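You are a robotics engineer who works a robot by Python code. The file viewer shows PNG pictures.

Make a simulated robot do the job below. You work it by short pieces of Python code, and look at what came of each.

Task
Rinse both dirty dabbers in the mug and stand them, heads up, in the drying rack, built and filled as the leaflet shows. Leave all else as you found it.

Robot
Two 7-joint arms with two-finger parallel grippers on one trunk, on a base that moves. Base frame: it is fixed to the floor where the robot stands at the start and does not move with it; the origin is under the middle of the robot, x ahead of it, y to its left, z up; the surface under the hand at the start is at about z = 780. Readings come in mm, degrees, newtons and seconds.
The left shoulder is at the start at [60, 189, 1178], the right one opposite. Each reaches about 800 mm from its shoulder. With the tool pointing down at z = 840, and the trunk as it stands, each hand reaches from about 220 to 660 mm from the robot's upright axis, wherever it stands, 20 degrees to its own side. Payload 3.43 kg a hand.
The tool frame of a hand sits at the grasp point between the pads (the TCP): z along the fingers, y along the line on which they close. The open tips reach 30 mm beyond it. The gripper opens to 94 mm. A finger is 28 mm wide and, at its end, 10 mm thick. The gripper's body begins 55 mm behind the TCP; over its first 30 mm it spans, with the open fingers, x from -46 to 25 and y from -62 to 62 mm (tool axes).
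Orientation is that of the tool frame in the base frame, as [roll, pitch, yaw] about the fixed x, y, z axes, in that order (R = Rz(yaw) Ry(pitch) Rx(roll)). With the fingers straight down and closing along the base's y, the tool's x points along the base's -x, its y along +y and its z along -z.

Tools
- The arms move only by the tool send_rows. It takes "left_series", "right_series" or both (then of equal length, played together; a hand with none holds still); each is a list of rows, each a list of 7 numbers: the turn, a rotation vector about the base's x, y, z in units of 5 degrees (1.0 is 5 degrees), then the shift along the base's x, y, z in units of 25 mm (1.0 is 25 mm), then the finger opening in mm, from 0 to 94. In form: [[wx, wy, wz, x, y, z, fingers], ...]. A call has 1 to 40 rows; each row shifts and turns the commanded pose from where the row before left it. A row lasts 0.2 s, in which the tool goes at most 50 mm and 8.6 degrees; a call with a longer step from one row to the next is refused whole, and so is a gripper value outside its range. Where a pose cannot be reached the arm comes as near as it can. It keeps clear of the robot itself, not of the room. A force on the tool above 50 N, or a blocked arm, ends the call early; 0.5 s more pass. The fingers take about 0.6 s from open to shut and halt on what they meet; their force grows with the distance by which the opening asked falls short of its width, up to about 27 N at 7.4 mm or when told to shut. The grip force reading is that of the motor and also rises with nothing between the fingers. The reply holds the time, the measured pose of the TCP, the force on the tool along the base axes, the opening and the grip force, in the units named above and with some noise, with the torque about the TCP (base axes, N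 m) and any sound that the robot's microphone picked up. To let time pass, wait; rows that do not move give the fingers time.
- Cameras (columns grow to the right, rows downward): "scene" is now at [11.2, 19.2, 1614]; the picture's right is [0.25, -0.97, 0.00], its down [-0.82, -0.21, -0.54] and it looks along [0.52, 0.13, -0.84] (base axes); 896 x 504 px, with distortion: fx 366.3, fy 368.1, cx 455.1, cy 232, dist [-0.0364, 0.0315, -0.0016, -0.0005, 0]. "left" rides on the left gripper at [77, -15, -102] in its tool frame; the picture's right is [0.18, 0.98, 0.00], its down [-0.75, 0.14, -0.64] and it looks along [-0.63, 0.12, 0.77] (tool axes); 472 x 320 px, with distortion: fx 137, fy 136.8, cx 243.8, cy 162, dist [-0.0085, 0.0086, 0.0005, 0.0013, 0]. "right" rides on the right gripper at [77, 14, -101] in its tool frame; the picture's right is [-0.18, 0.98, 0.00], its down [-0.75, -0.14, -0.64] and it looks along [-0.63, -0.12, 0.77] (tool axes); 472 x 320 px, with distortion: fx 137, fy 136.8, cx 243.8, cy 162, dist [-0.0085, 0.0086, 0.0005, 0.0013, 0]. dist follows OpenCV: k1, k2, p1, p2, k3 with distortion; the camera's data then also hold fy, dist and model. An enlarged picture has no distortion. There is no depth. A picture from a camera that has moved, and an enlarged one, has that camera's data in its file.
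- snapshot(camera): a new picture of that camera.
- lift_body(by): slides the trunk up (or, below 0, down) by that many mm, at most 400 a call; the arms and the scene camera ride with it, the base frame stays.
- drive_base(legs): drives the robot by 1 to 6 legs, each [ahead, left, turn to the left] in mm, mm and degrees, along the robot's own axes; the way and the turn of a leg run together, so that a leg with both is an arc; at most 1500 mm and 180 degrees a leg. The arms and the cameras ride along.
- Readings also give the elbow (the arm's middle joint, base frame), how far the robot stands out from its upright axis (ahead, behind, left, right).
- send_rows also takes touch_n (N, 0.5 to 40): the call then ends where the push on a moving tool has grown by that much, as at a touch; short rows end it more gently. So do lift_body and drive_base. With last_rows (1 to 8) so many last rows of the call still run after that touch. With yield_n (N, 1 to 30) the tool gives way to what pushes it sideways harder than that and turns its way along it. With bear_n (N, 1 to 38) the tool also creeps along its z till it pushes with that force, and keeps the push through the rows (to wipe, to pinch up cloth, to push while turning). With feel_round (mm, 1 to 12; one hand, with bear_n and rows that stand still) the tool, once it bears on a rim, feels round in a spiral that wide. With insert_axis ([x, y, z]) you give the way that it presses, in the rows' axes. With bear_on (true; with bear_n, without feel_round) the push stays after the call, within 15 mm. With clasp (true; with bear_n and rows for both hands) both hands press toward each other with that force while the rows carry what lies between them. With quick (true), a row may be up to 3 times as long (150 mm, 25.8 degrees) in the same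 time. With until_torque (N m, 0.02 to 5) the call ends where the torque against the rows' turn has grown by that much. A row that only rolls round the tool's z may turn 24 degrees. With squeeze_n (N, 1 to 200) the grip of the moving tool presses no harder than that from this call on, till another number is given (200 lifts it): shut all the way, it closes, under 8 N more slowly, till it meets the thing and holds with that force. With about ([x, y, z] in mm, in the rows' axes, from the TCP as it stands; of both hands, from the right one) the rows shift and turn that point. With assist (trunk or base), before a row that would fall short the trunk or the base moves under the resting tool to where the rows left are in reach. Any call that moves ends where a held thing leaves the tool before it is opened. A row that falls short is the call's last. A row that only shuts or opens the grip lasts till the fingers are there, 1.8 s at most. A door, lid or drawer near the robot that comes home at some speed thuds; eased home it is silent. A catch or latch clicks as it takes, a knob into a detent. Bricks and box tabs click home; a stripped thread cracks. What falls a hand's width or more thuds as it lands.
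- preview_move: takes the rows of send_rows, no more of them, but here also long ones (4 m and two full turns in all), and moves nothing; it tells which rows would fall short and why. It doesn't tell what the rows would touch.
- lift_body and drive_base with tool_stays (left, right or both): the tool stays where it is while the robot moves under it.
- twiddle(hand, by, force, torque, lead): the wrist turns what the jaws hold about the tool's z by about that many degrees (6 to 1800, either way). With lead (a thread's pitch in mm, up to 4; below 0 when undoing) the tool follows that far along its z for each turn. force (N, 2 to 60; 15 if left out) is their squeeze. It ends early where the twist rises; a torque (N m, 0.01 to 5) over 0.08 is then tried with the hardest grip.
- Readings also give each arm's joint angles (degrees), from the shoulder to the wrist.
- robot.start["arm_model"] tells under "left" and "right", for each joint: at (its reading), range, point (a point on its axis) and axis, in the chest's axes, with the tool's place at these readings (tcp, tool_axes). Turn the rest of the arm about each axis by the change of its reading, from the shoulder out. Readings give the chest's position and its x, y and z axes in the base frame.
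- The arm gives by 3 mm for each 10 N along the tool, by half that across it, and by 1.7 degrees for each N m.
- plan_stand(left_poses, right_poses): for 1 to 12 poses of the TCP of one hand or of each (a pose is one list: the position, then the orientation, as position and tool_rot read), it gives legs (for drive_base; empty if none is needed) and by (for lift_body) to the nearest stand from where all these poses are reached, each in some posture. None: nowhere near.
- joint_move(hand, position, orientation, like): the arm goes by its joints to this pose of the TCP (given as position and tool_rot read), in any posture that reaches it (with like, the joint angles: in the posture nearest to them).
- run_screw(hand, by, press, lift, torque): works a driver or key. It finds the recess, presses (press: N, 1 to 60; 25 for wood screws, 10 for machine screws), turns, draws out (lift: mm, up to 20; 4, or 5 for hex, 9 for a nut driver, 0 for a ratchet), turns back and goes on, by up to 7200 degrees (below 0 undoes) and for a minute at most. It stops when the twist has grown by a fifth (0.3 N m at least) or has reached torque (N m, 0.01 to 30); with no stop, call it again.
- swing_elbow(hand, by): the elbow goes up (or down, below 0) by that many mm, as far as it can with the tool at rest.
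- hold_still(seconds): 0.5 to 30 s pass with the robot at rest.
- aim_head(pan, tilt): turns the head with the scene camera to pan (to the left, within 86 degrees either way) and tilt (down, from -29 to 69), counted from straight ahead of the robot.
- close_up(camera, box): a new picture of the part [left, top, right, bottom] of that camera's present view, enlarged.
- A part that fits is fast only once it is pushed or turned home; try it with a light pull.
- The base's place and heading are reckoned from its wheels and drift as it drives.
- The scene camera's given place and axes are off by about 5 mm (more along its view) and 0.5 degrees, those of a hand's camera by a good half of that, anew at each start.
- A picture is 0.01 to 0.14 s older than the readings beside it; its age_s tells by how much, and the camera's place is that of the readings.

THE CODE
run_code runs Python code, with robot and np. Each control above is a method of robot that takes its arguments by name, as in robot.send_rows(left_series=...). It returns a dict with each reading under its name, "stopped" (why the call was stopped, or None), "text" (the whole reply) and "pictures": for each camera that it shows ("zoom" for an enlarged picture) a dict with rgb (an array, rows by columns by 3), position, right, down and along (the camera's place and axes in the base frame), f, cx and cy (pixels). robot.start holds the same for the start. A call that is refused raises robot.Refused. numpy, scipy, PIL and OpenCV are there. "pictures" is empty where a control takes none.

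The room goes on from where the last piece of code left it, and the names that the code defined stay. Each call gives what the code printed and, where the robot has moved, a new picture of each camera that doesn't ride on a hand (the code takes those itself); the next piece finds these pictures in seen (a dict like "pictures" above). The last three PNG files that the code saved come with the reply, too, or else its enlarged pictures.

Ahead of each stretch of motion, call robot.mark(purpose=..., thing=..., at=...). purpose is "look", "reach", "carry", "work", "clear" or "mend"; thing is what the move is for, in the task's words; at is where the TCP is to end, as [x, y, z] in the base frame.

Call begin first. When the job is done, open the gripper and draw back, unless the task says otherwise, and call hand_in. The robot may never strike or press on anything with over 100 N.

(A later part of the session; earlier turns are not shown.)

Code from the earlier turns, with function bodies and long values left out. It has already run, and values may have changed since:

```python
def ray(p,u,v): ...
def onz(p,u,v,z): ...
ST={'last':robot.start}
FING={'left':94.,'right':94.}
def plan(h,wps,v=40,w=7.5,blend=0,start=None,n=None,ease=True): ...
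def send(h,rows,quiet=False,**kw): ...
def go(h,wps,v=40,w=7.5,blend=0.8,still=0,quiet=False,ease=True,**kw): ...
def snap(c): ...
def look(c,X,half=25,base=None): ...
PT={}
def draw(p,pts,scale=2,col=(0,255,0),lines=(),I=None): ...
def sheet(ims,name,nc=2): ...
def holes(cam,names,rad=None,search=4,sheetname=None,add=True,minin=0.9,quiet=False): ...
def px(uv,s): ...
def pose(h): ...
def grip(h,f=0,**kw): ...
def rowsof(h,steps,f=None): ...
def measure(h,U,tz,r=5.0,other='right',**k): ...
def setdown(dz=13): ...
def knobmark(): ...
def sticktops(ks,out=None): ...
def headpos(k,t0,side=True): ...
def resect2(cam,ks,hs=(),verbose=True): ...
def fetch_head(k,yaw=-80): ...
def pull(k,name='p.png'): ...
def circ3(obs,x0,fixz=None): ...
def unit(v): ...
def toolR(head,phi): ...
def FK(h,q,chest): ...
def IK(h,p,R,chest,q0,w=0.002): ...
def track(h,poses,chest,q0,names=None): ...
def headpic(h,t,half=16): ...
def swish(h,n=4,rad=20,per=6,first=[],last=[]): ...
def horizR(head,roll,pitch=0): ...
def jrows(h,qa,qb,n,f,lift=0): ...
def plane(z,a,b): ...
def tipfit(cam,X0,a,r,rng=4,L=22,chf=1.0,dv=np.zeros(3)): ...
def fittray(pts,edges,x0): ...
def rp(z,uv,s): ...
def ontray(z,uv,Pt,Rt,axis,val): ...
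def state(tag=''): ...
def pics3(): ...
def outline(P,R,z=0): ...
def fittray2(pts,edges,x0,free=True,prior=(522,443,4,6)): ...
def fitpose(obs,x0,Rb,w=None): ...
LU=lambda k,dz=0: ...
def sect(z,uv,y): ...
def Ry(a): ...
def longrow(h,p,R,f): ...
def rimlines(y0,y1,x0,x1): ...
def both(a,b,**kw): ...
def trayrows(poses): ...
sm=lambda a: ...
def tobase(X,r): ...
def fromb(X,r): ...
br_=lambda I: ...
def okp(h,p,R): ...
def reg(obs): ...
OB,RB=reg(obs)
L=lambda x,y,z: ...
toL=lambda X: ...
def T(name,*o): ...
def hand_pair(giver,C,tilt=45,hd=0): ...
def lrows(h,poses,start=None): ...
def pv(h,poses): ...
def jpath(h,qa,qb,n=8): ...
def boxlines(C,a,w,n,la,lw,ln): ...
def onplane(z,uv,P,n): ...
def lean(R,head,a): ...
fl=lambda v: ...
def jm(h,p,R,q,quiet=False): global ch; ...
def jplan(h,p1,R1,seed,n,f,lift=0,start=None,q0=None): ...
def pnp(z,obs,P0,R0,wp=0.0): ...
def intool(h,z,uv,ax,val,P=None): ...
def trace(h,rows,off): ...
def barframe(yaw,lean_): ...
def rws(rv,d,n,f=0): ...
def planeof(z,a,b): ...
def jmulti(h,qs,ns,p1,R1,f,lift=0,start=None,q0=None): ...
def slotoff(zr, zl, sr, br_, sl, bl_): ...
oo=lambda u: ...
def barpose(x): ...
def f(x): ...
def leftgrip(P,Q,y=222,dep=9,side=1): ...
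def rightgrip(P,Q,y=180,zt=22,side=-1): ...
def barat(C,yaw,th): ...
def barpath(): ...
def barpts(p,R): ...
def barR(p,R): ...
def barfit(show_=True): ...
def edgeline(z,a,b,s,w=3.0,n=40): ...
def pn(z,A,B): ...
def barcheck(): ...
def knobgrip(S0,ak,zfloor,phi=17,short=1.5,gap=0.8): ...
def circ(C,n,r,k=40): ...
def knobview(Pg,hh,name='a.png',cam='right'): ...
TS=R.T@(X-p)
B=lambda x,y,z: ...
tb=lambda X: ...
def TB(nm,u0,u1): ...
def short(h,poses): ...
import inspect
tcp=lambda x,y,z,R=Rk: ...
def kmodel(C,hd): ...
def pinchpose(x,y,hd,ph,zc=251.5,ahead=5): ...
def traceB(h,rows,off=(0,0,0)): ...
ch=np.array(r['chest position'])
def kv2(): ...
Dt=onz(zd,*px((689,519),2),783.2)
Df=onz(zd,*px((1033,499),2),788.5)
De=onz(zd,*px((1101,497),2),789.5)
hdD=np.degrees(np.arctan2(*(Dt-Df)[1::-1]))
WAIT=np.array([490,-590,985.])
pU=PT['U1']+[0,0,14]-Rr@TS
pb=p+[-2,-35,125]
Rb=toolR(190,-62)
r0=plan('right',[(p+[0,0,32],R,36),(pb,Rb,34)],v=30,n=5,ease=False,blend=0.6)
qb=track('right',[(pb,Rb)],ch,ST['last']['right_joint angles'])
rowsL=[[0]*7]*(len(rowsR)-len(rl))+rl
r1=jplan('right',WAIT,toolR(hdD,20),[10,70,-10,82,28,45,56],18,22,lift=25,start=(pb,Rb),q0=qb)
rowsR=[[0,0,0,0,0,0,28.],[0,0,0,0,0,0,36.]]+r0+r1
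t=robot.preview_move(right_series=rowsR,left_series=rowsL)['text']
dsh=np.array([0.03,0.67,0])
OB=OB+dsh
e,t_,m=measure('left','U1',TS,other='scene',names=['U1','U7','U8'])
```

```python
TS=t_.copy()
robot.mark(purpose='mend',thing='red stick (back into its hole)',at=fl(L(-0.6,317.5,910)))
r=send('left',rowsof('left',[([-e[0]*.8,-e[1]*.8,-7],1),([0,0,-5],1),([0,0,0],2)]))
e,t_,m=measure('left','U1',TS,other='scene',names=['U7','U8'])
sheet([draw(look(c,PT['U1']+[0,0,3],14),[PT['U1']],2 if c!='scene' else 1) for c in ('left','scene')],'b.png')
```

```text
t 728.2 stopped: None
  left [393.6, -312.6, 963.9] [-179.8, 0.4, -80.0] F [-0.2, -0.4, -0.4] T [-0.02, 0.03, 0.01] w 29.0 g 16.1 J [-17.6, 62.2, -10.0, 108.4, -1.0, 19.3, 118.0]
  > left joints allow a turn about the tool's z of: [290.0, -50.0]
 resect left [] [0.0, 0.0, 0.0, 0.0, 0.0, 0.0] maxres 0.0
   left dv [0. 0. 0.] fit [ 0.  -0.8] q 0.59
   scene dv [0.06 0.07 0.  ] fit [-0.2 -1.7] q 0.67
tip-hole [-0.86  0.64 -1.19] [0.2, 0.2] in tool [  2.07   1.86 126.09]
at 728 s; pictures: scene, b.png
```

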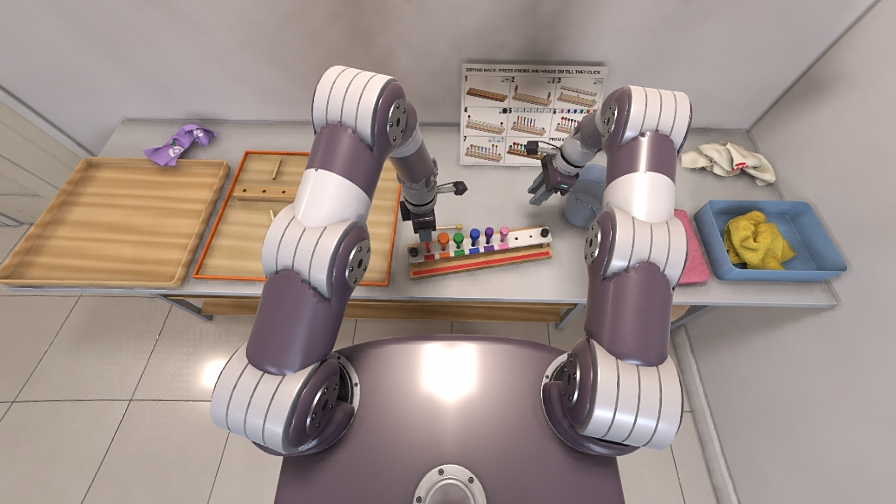

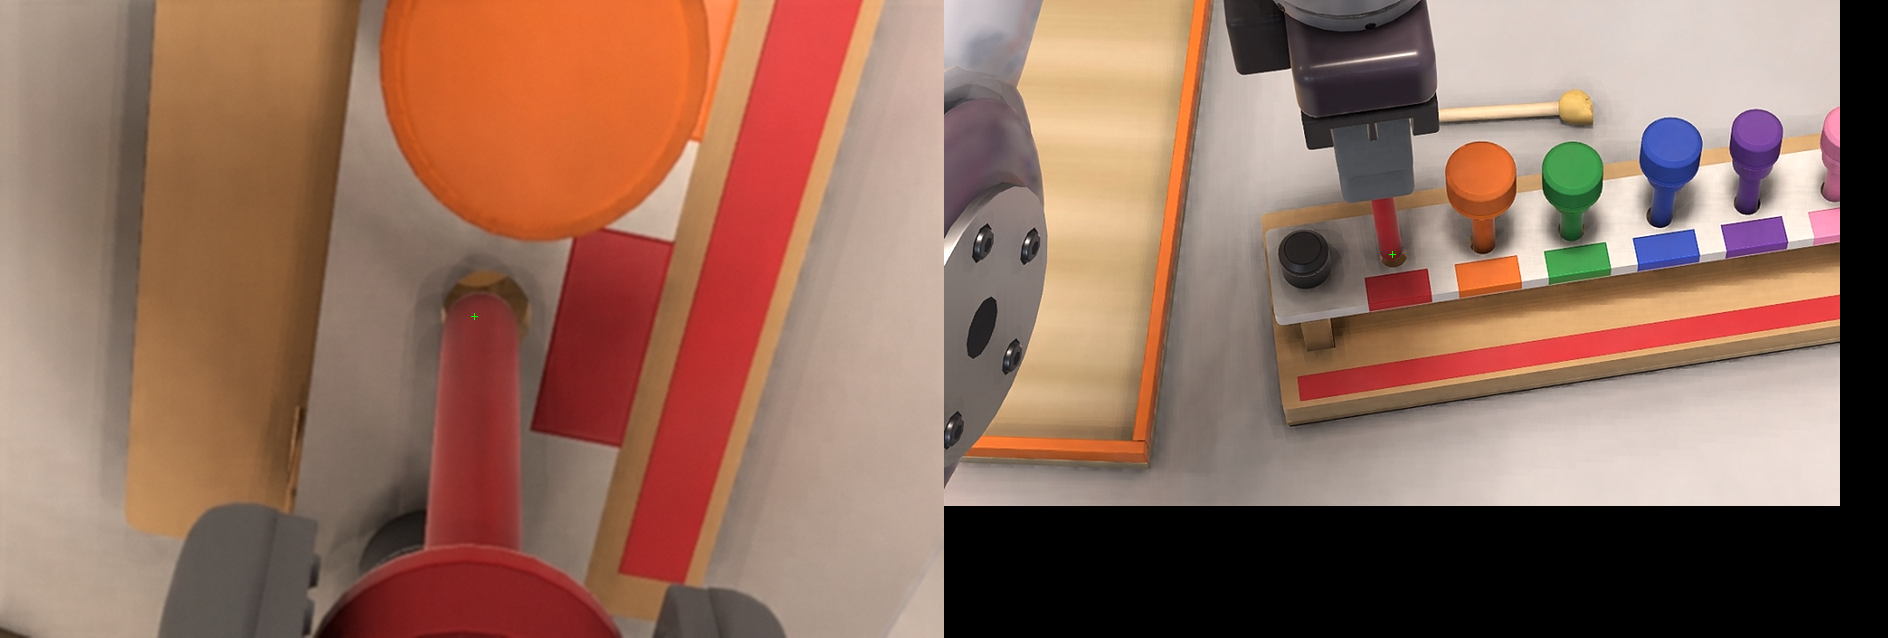

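```python
r=send('left',rowsof('left',[([-0.2,-0.4,-6],2),([0,0,-49],10)]),touch_n=3.5)
p,R=pose('left');print('tip',toL(p+R@TS))
sheet([draw(look(c,PT['U1']+[0,0,-5],40),[],2 if c!='scene' else 1) for c in ('left','scene')],'b.png')
```

```text
t 731.0 stopped: None
  left [394.2, -314.1, 911.1] [-179.9, 0.5, -79.9] F [-0.4, 0.3, -1.3] T [-0.02, 0.04, -0.01] w 29.0 g 15.5 J [-17.8, 69.8, -7.8, 102.9, -1.3, 15.1, 118.5]
  > left joints allow a turn about the tool's z of: [290.0, -50.0]
tip [ -1.79 317.99 786.4 ]
at 731 s; pictures: scene, b.png
```

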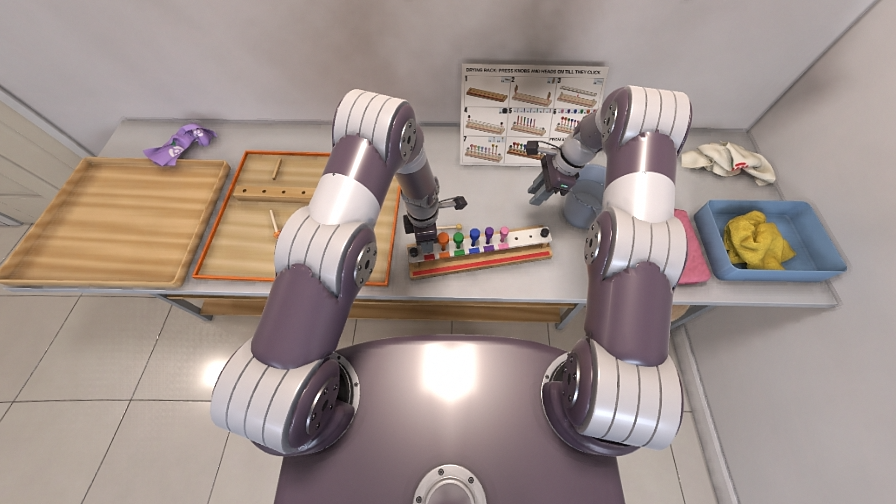

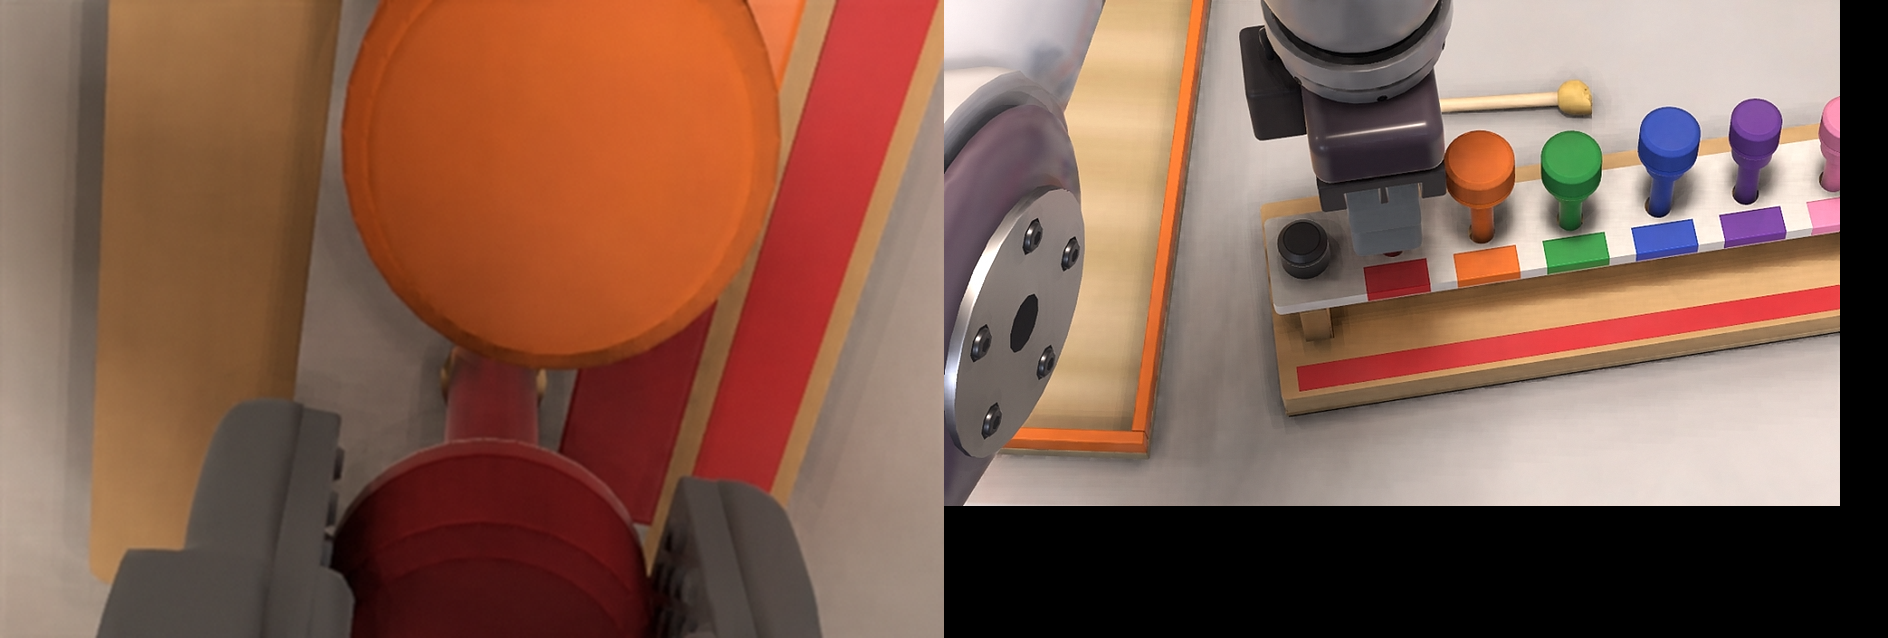

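```python
uD=unit((Df-Dt)*[1,1,0]);RD=toolR(hdD,20)
cD=Dt+uD*76;cD[2]=780.8;pD=cD-RD@[-14,0,30];print(pD)
p,R=pose('left');FING['left']=42.
PARKL=np.array([400,-70,1040.]);RPL=toolR(-120,10)
rl=plan('left',[(p+[0,0,50],R,44),(p+[0,70,110],toolR(-90,3),40),(PARKL,RPL,30)],v=30,w=6,blend=0.8)
rowsL=[[0,0,0,0,0,0,35.],[0,0,0,0,0,0,42.]]+rl
rr=plan('right',[(pD+[3,-40,150],RD,22),(pD+[0,0,24],RD,22)],v=30,blend=1.3)
n=8+len(rr);rowsR=[[0]*6+[22.]]*8+rr;rowsL+=[[0]*6+[30.]]*(n-len(rowsL));print(len(rl),len(rr))
t=robot.preview_move(right_series=rowsR,left_series=rowsL)['text'];print(t[:400])
if 'every row' in t:
    robot.mark(purpose='reach',thing='small dabber (left hand clears the red stick)',at=fl(pD+[0,0,24]))
    r=both(rowsL,rowsR)
    zr=look('right',(Dt+De)/2,55);zs=look('scene',pD+[-40,0,40],80)
    sheet([draw(zr,[Dt,Df,De,cD],2),draw(zs,[],1)],'a.png')
```

```text
[ 499.14 -377.58  813.78]
13 12
every row is in reach
t 736.7 stopped: None
  left [400.9, -69.4, 1038.8] [-180.0, -10.4, -119.6] F [0.2, 0.5, -0.1] T [-0.01, 0.01, 0.02] w 29.9 g 0.0 J [19.8, 54.8, -9.9, 101.9, 10.1, 41.5, 31.8]
  right [496.6, -380.4, 837.8] [-179.7, -20.0, 92.6] F [-0.5, -1.3, -0.3] T [-0.01, -0.03, -0.03] w 22.5 g 0.0 J [-13.1, 95.6, -8.3, 55.8, 33.0, 37.8, 74.5]
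  > left joints allow a turn about the tool's z of: [200.0, -140.0]
  > right joints allow a turn about the tool's z of: [90.0, -240.0]
at 737 s; pictures: scene, a.png
```

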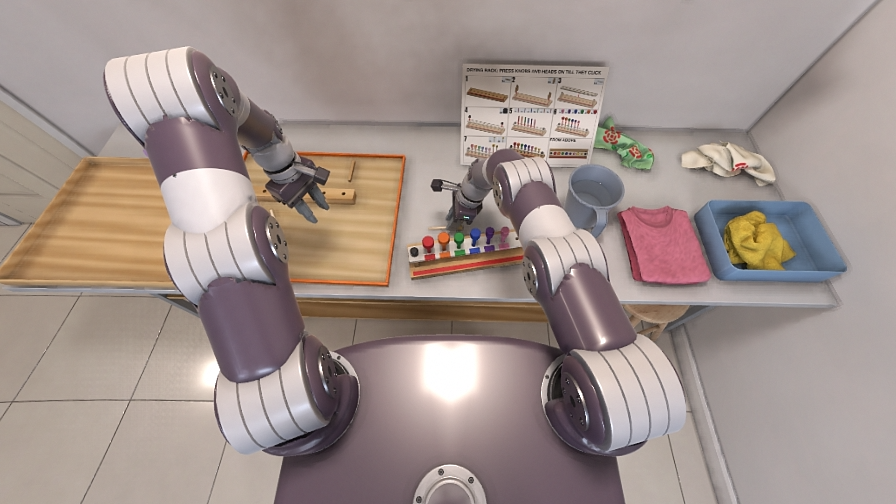

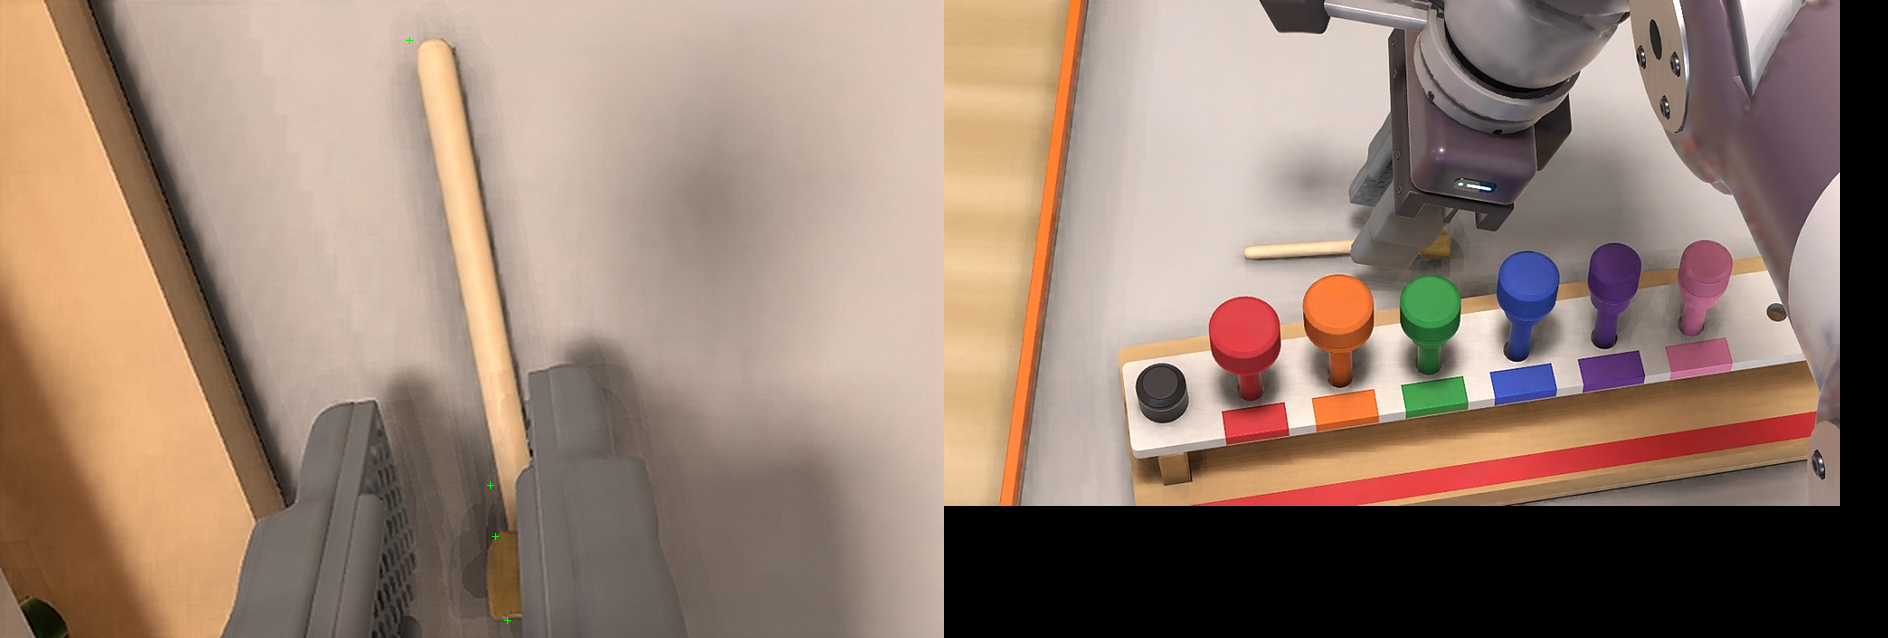

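```python
Dt2=onz(zr,*px((435,39),2),783.2);Dm=onz(zr,*px((504,420),2),787.2);print(Dt2,Dm)
uD=unit((Dm-Dt2)*[1,1,0]);hdD=np.degrees(np.arctan2(-uD[1],-uD[0]));print(hdD)
RD=toolR(hdD,20);cD=Dt2+uD*76;cD[2]=780.8;pD=cD-RD@[-14,0,30];print(pD)
robot.mark(purpose='reach',thing='small dabber',at=fl(pD))
r=go('right',[(pD+[0,0,12],RD,20),(pD,RD,18)],v=6,w=2,touch_n=2)
p,R=pose('right');print(p+R@[-14,0,30]-cD)
zr=look('right',(Dt2+De)/2,55);zs=look('scene',pD+[-40,0,40],80)
sheet([draw(zr,[Dt2,Dm,cD],2),draw(zs,[],1)],'a.png')
```

```text
[ 499.98 -304.87  783.2 ] [ 503.83 -367.34  787.2 ]
93.53082602556916
[ 504.48 -377.84  813.78]
t 738.5 stopped: None
  right [502.5, -377.6, 816.0] [180.0, -19.6, 93.3] F [-1.2, -0.6, -0.3] T [-0.03, -0.01, -0.01] w 18.5 g 0.2 J [-13.4, 102.3, -9.7, 47.0, 30.5, 40.5, 77.3]
  > right joints allow a turn about the tool's z of: [90.0, -250.0]
[-0.86  1.88  2.09]
at 739 s; pictures: scene, a.png
```

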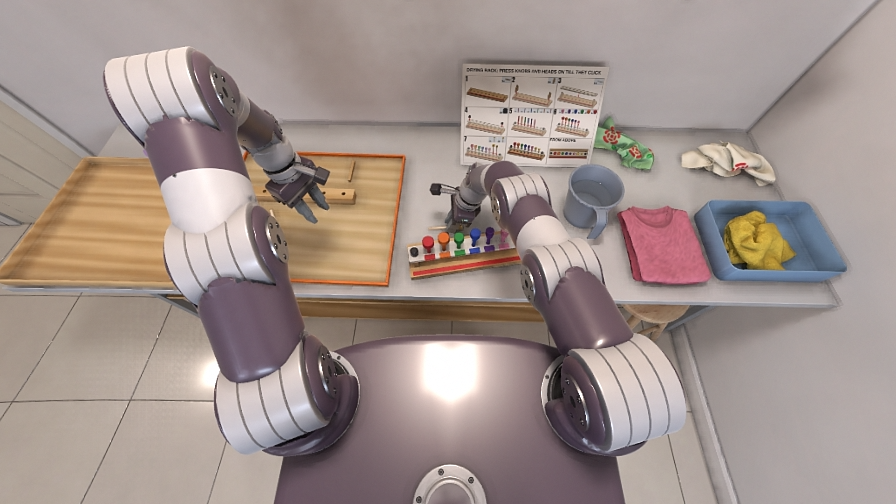

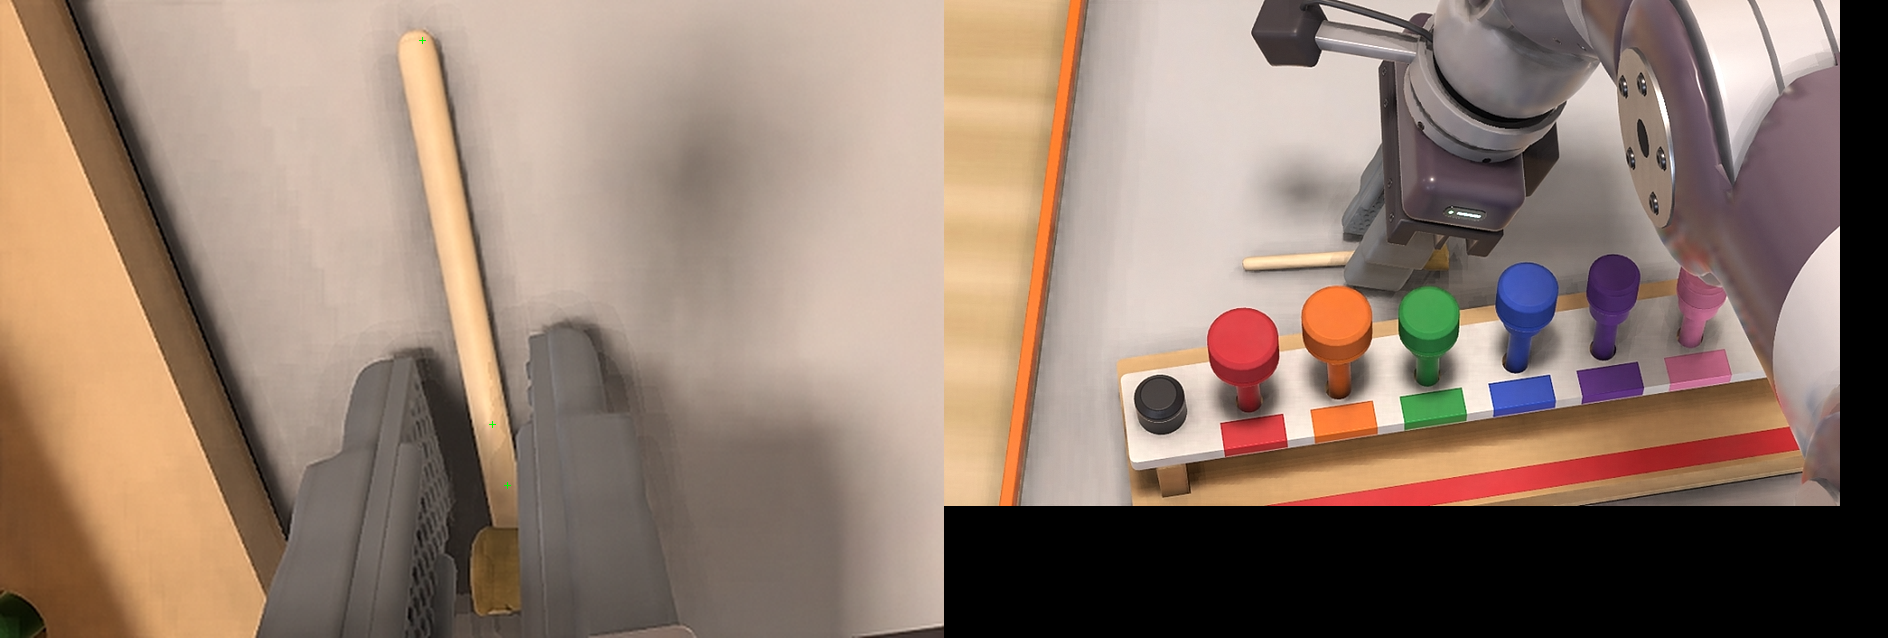

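```python
r=send('right',rowsof('right',[([0.8,0,-2.0],2)],f=16),touch_n=2)
r=grip('right',0,squeeze_n=16)
p0,R0=pose('right');zr0=look('right',(Dt2+De)/2,55)
Dt3=onz(zr0,*px((419,30),2),783.2);print('tip in tool',R0.T@(Dt3-p0))
robot.mark(purpose='carry',thing='small dabber',at=fl(p0+[0,0,18]))
r=send('right',rowsof('right',[([0,0,18],4),([0,0,0],1)]),touch_n=2)
zr=look('right',(Dt2+De)/2+[0,0,18],55);zs=look('scene',pD+[-40,0,40],80)
sheet([draw(zr0,[Dt3],2),draw(zr,[],2),draw(zs,[],1)],'a.png')
```

```text
t 739.5 stopped: None
  right [502.9, -378.3, 811.8] [179.8, -19.8, 93.4] F [-0.4, -0.4, -0.1] T [-0.01, 0.02, 0.02] w 15.4 g 0.1 J [-13.2, 103.0, -9.8, 46.1, 30.7, 40.7, 77.0]
  > right joints allow a turn about the tool's z of: [90.0, -250.0]
t 740.8 stopped: None
  right [503.1, -378.0, 811.9] [180.0, -19.8, 93.3] F [-0.3, -0.4, -0.3] T [0.03, 0.0, -0.05] w 5.9 g 16.3 J [-13.3, 103.3, -9.9, 45.6, 30.2, 41.2, 77.7]
  > right joints allow a turn about the tool's z of: [90.0, -250.0]
tip in tool [58.65 -0.66 54.05]
t 742.8 stopped: None
  right [502.1, -377.4, 831.5] [180.0, -19.8, 93.3] F [-0.6, 0.1, 0.3] T [0.01, 0.02, 0.02] w 5.9 g 17.0 J [-13.3, 98.5, -8.9, 51.0, 31.2, 39.7, 76.4]
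  > right joints allow a turn about the tool's z of: [90.0, -250.0]
at 743 s; pictures: scene, a.png
```

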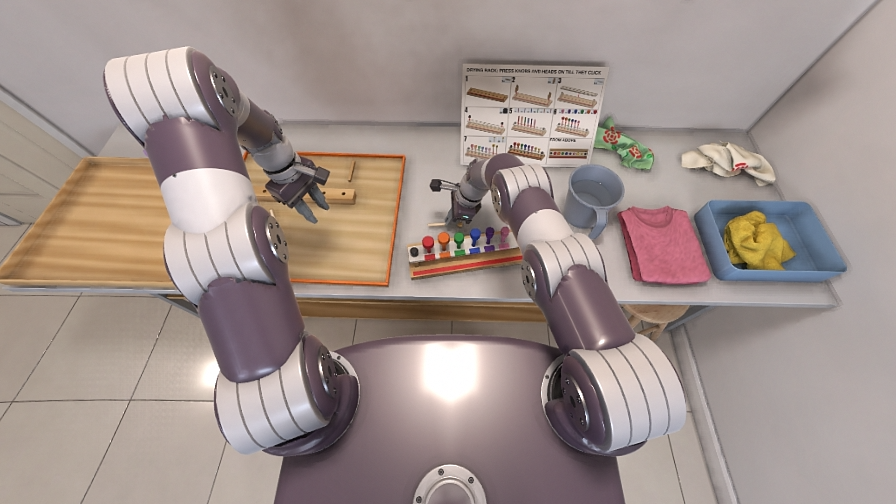

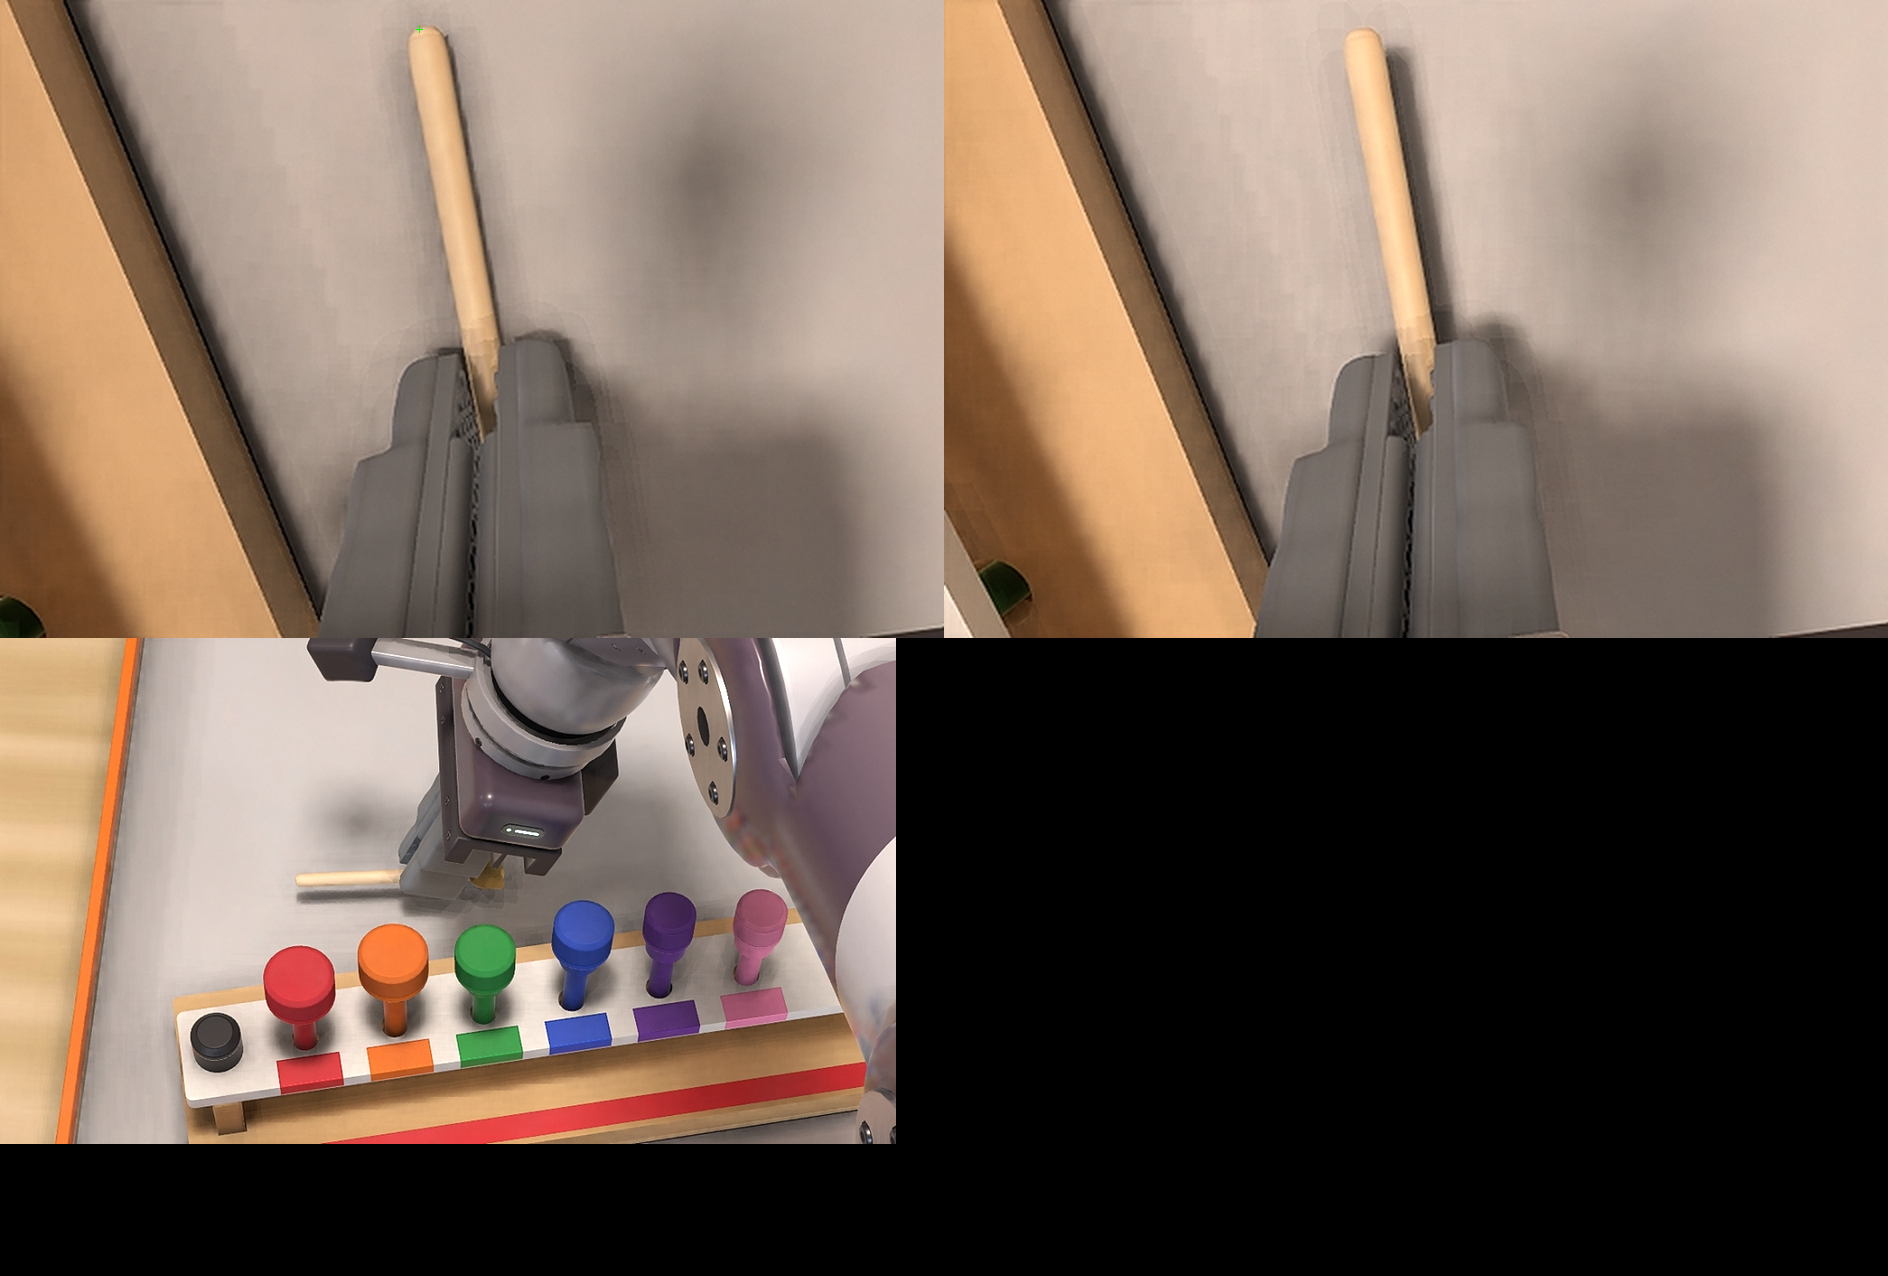

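```python
p,R=pose('right')
zs2=look('scene',p+R@[35,0,42],25);zr2=look('right',p+R@[40,0,45],30)
sheet([draw(zs2,[p+R@[58.6,0,54]],2).crop((450,250,1394,890)),draw(zr2,[p+R@[58.6,0,54]],2)],'a.png')
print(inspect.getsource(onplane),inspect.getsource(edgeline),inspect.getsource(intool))
```

```text
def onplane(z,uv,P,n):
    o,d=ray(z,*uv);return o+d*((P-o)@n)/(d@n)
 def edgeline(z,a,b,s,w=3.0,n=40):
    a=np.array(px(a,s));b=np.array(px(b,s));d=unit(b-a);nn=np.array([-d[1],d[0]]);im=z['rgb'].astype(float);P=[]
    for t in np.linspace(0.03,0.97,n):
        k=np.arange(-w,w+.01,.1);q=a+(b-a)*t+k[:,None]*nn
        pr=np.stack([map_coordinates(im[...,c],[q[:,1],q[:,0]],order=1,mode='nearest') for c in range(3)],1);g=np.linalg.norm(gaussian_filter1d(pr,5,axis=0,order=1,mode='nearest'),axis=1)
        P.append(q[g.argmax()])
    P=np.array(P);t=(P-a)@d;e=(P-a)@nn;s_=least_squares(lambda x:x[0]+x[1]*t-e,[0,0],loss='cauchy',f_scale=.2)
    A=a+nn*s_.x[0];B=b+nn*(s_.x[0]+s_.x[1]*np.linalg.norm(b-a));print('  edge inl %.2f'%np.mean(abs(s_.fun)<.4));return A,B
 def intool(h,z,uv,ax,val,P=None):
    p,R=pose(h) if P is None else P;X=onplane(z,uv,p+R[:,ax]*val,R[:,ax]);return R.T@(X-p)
at 743 s; pictures: a.png
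```

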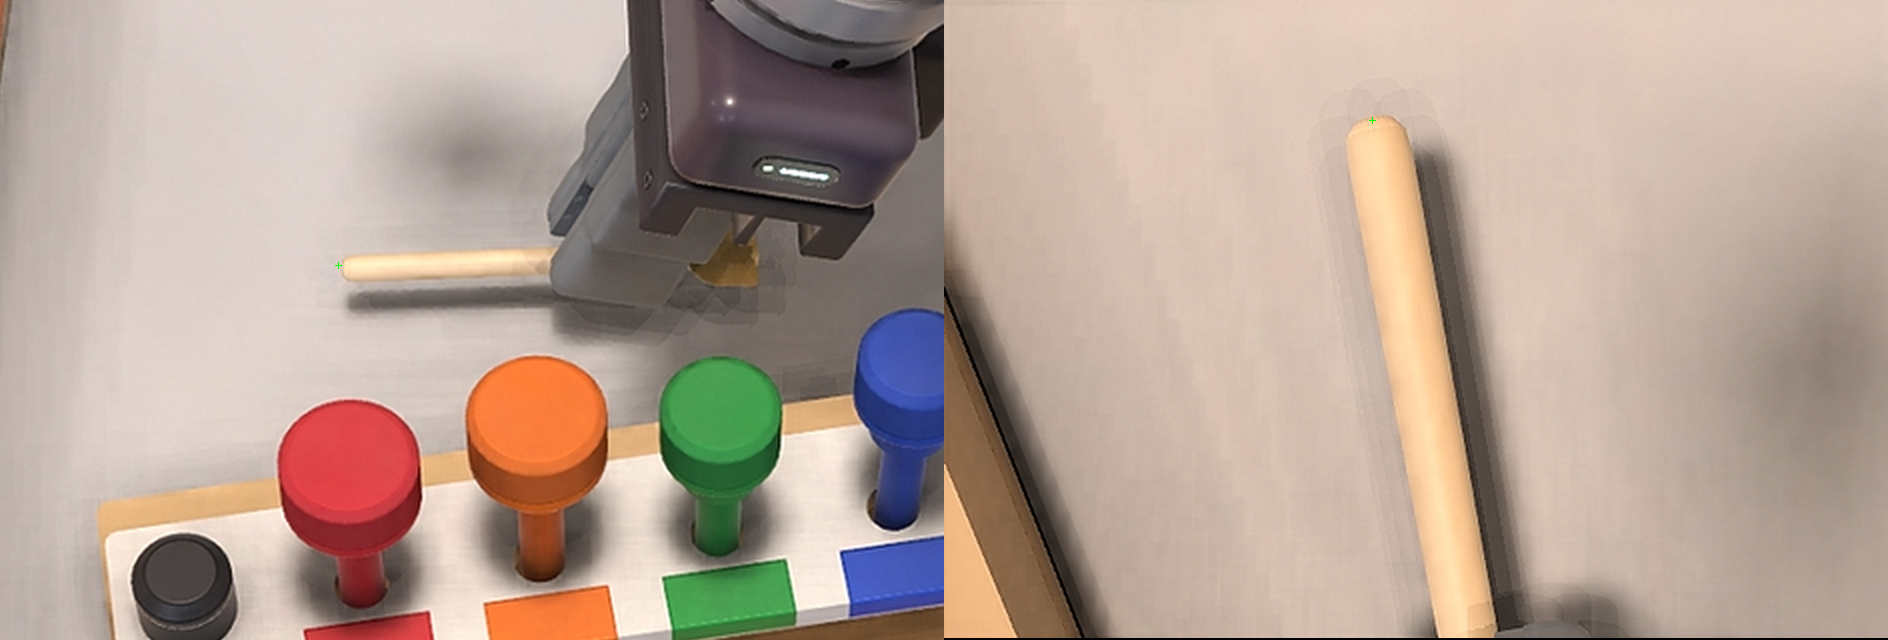

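```python
P=pose('right')
A1,B1=edgeline(zs2,(355+450,256+250),(545+450,249+250),2);A2,B2=edgeline(zs2,(355+450,281+250),(545+450,274+250),2)
a_=intool('right',zs2,(A1+A2)/2,1,0,P);b_=intool('right',zs2,(B1+B2)/2,1,0,P);aD=unit(a_-b_);print(a_,b_,aD,np.degrees(np.arctan2(aD[0],aD[2])))
print(intool('right',zs2,px((342+450,269+250),2),1,0,P))
# hand camera: tip on the ray
o_,d_=ray(zr2,*px((1378-944,117),2));o_=P[1].T@(o_-P[0]);d_=P[1].T@d_
for zt in (52,54,56): print(o_+d_*(zt-o_[2])/d_[2])
```

```text
edge inl 0.90
  edge inl 0.93
[54.61  0.   53.83] [11.63  0.   37.77] [ 0.94 -0.    0.35] 69.51291182697753
[57.43  0.   55.3 ]
[59.04  0.82 52.  ]
[58.76  0.6  54.  ]
[58.48  0.38 56.  ]
at 743 s; pictures: none, as the robot has not moved
```

```python
TD=np.array([58.3,0.4,54.5]);RI=toolR(190,-68);pI=PT['U8']-RI@TD;print(pI)
p,R=pose('right');pb=p+[0,-25,135]
r0=plan('right',[(p+[0,0,60],R),(pb,R)],v=30,n=5,ease=False,blend=.6)
qb=track('right',[(pb,R)],ch,ST['last']['right_joint angles'])
r1=jplan('right',pI+[0,0,65],RI,[0,65,15,120,-10,-80,-5],18,0,lift=35,start=(pb,R),q0=qb)
r2=plan('right',[(pI+[0,0,14],RI)],v=20,start=(pI+[0,0,65],RI))
rows=r0+r1+r2+[[0]*7]
trace('right',rows,TD);trace('right',rows,(0,0,30))
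print(robot.preview_move(right_series=rows)['text'][:400])
```

```text
[ 415.3  -596.64  912.57]
right 0 [-11.0, 75.0, -8.0, 74.0, 30.0, 41.0, 75.0] err 0.0 worst 0.0
right to [14.0, 67.0, 17.0, 120.0, -23.0, -90.0, -10.0] err 0.0 max step 33 8.2 min z 929
[106. 311. 827.] [106. 310. 855.] [104. 304. 882.] [103. 295. 908.] [101. 286. 935.] [101. 269. 925.] [ 98. 236. 908.] [ 93. 203. 894.] [ 87. 172. 883.] [ 80. 144. 874.] [ 72. 118. 868.] [ 64.  95. 863.] [ 57.  75. 859.] [ 50.  59. 857.] [ 42.  47. 857.] [ 36.  38. 858.] [ 30.  32. 860.] [ 23.  30. 864.] [ 18.  29. 870.] [ 12.  31. 878.] [  6.  34. 889.] [  1.  36. 899.] [ -1.  37. 903.] [ -1.  37. 896.] [ -1.  37. 881.] [ -1.  37. 867.] [ -1.  37. 856.] [ -1.  37. 852.] [ -1.  37. 852.] 
[ 98. 248. 831.] [ 98. 247. 859.] [ 96. 241. 885.] [ 95. 232. 912.] [ 93. 224. 938.] [ 94. 207. 931.] [ 95. 174. 920.] [ 94. 142. 912.] [ 91. 113. 906.] [ 88.  88. 903.] [ 84.  66. 902.] [ 79.  47. 902.] [ 74.  33. 903.] [ 68.  22. 905.] [ 62.  15. 908.] [ 55.  12. 912.] [ 48.  12. 917.] [ 39.  14. 923.] [ 30.  19. 931.] [ 21.  24. 941.] [ 10.  31. 952.] [  2.  35. 962.] [ -2.  37. 966.] [ -2.  37. 959.] [ -2.  37. 944.] [ -2.  37. 930.] [ -2.  37. 920.] [ -2.  37. 915.] [ -2.  37. 915.] 
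every row is in reach
at 743 s; pictures: scene
```

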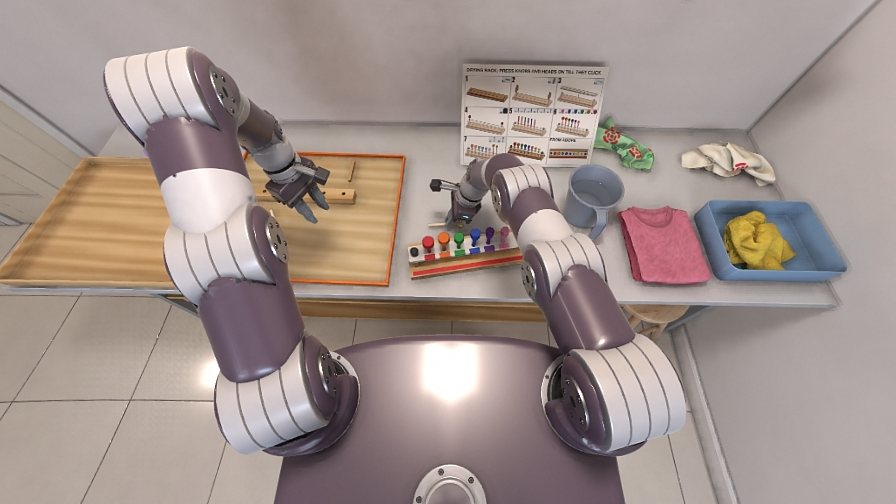

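```python
for lf in (70,55,35):
    r1=jplan('right',pI+[0,0,55],RI,[0,65,15,120,-10,-80,-5],18,0,lift=lf,start=(pb,R),q0=qb)
    r2=plan('right',[(pI+[0,0,14],RI)],v=20,start=(pI+[0,0,55],RI))
    rows=r0+r1+r2+[[0]*7];t=robot.preview_move(right_series=rows)['text'];print(lf,t[:200])
    if 'every row' in t: break
trace('right',rows,TD);trace('right',rows,(77,14,-101))
if 'every row' in t and lf>=55:
    robot.mark(purpose='carry',thing='small dabber',at=fl(pI+[0,0,14]))
    r=send('right',rows)
    p,R=pose('right');print(toL(p+R@TD))
    zr=look('right',PT['U8']+[0,0,10],25);zs=look('scene',PT['U8']+[0,0,20],40)
    sheet([draw(zr,[PT['U8'],p+R@TD],2),draw(zs,[PT['U8'],p+R@TD],1),draw(snap('left'),[PT['U8']],2)],'a.png')
```

```text
right to [14.0, 68.0, 18.0, 118.0, -23.0, -90.0, -10.0] err 0.0 max step 31 8.2 min z 954
70 every row is in reach
[106. 311. 827.] [106. 310. 855.] [104. 304. 882.] [103. 295. 908.] [101. 286. 935.] [101. 269. 928.] [ 98. 236. 917.] [ 93. 203. 909.] [ 87. 172. 902.] [ 80. 143. 898.] [ 72. 118. 894.] [ 65.  95. 891.] [ 57.  75. 889.] [ 50.  59. 887.] [ 43.  47. 885.] [ 36.  38. 883.] [ 30.  32. 881.] [ 24.  30. 880.] [ 18.  29. 881.] [ 12.  31. 882.] [  6.  34. 886.] [  1.  36. 891.] [ -1.  37. 893.] [ -1.  37. 885.] [ -1.  37. 869.] [ -1.  37. 857.] [ -1.  37. 852.] [ -1.  37. 852.] 
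[115. 275. 980.] [ 115.  274. 1008.] [ 114.  268. 1035.] [ 112.  259. 1061.] [ 111.  250. 1087.] [ 105.  241. 1083.] [  91.  221. 1074.] [  76.  202. 1065.] [  59.  184. 1057.] [  41.  166. 1048.] [  22.  149. 1040.] [   3.  132. 1031.] [ -16.  117. 1022.] [ -35.  103. 1012.] [ -53.   91. 1001.] [-70.  80. 991.] [-87.  71. 980.] [-102.   64.  969.] [-116.   58.  958.] [-129.   55.  949.] [-141.   53.  940.] [-149.   52.  936.] [-152.   52.  934.] [-152.   52.  926.] [-152.   52.  909.] [-152.   52.  898.] [-152.   52.  893.] [-152.   52.  893.] 
t 749.3 stopped: None
  right [414.6, -596.6, 926.8] [180.0, 67.7, -169.7] F [0.1, -0.2, 0.1] T [-0.01, 0.02, -0.03] w 5.9 g 16.3 J [15.6, 73.2, 22.0, 108.9, -23.2, -89.9, -10.0]
  > right joints allow a turn about the tool's z of: [180.0, -160.0]
[ -2.18  39.03 850.9 ]
at 749 s; pictures: scene, a.png
```

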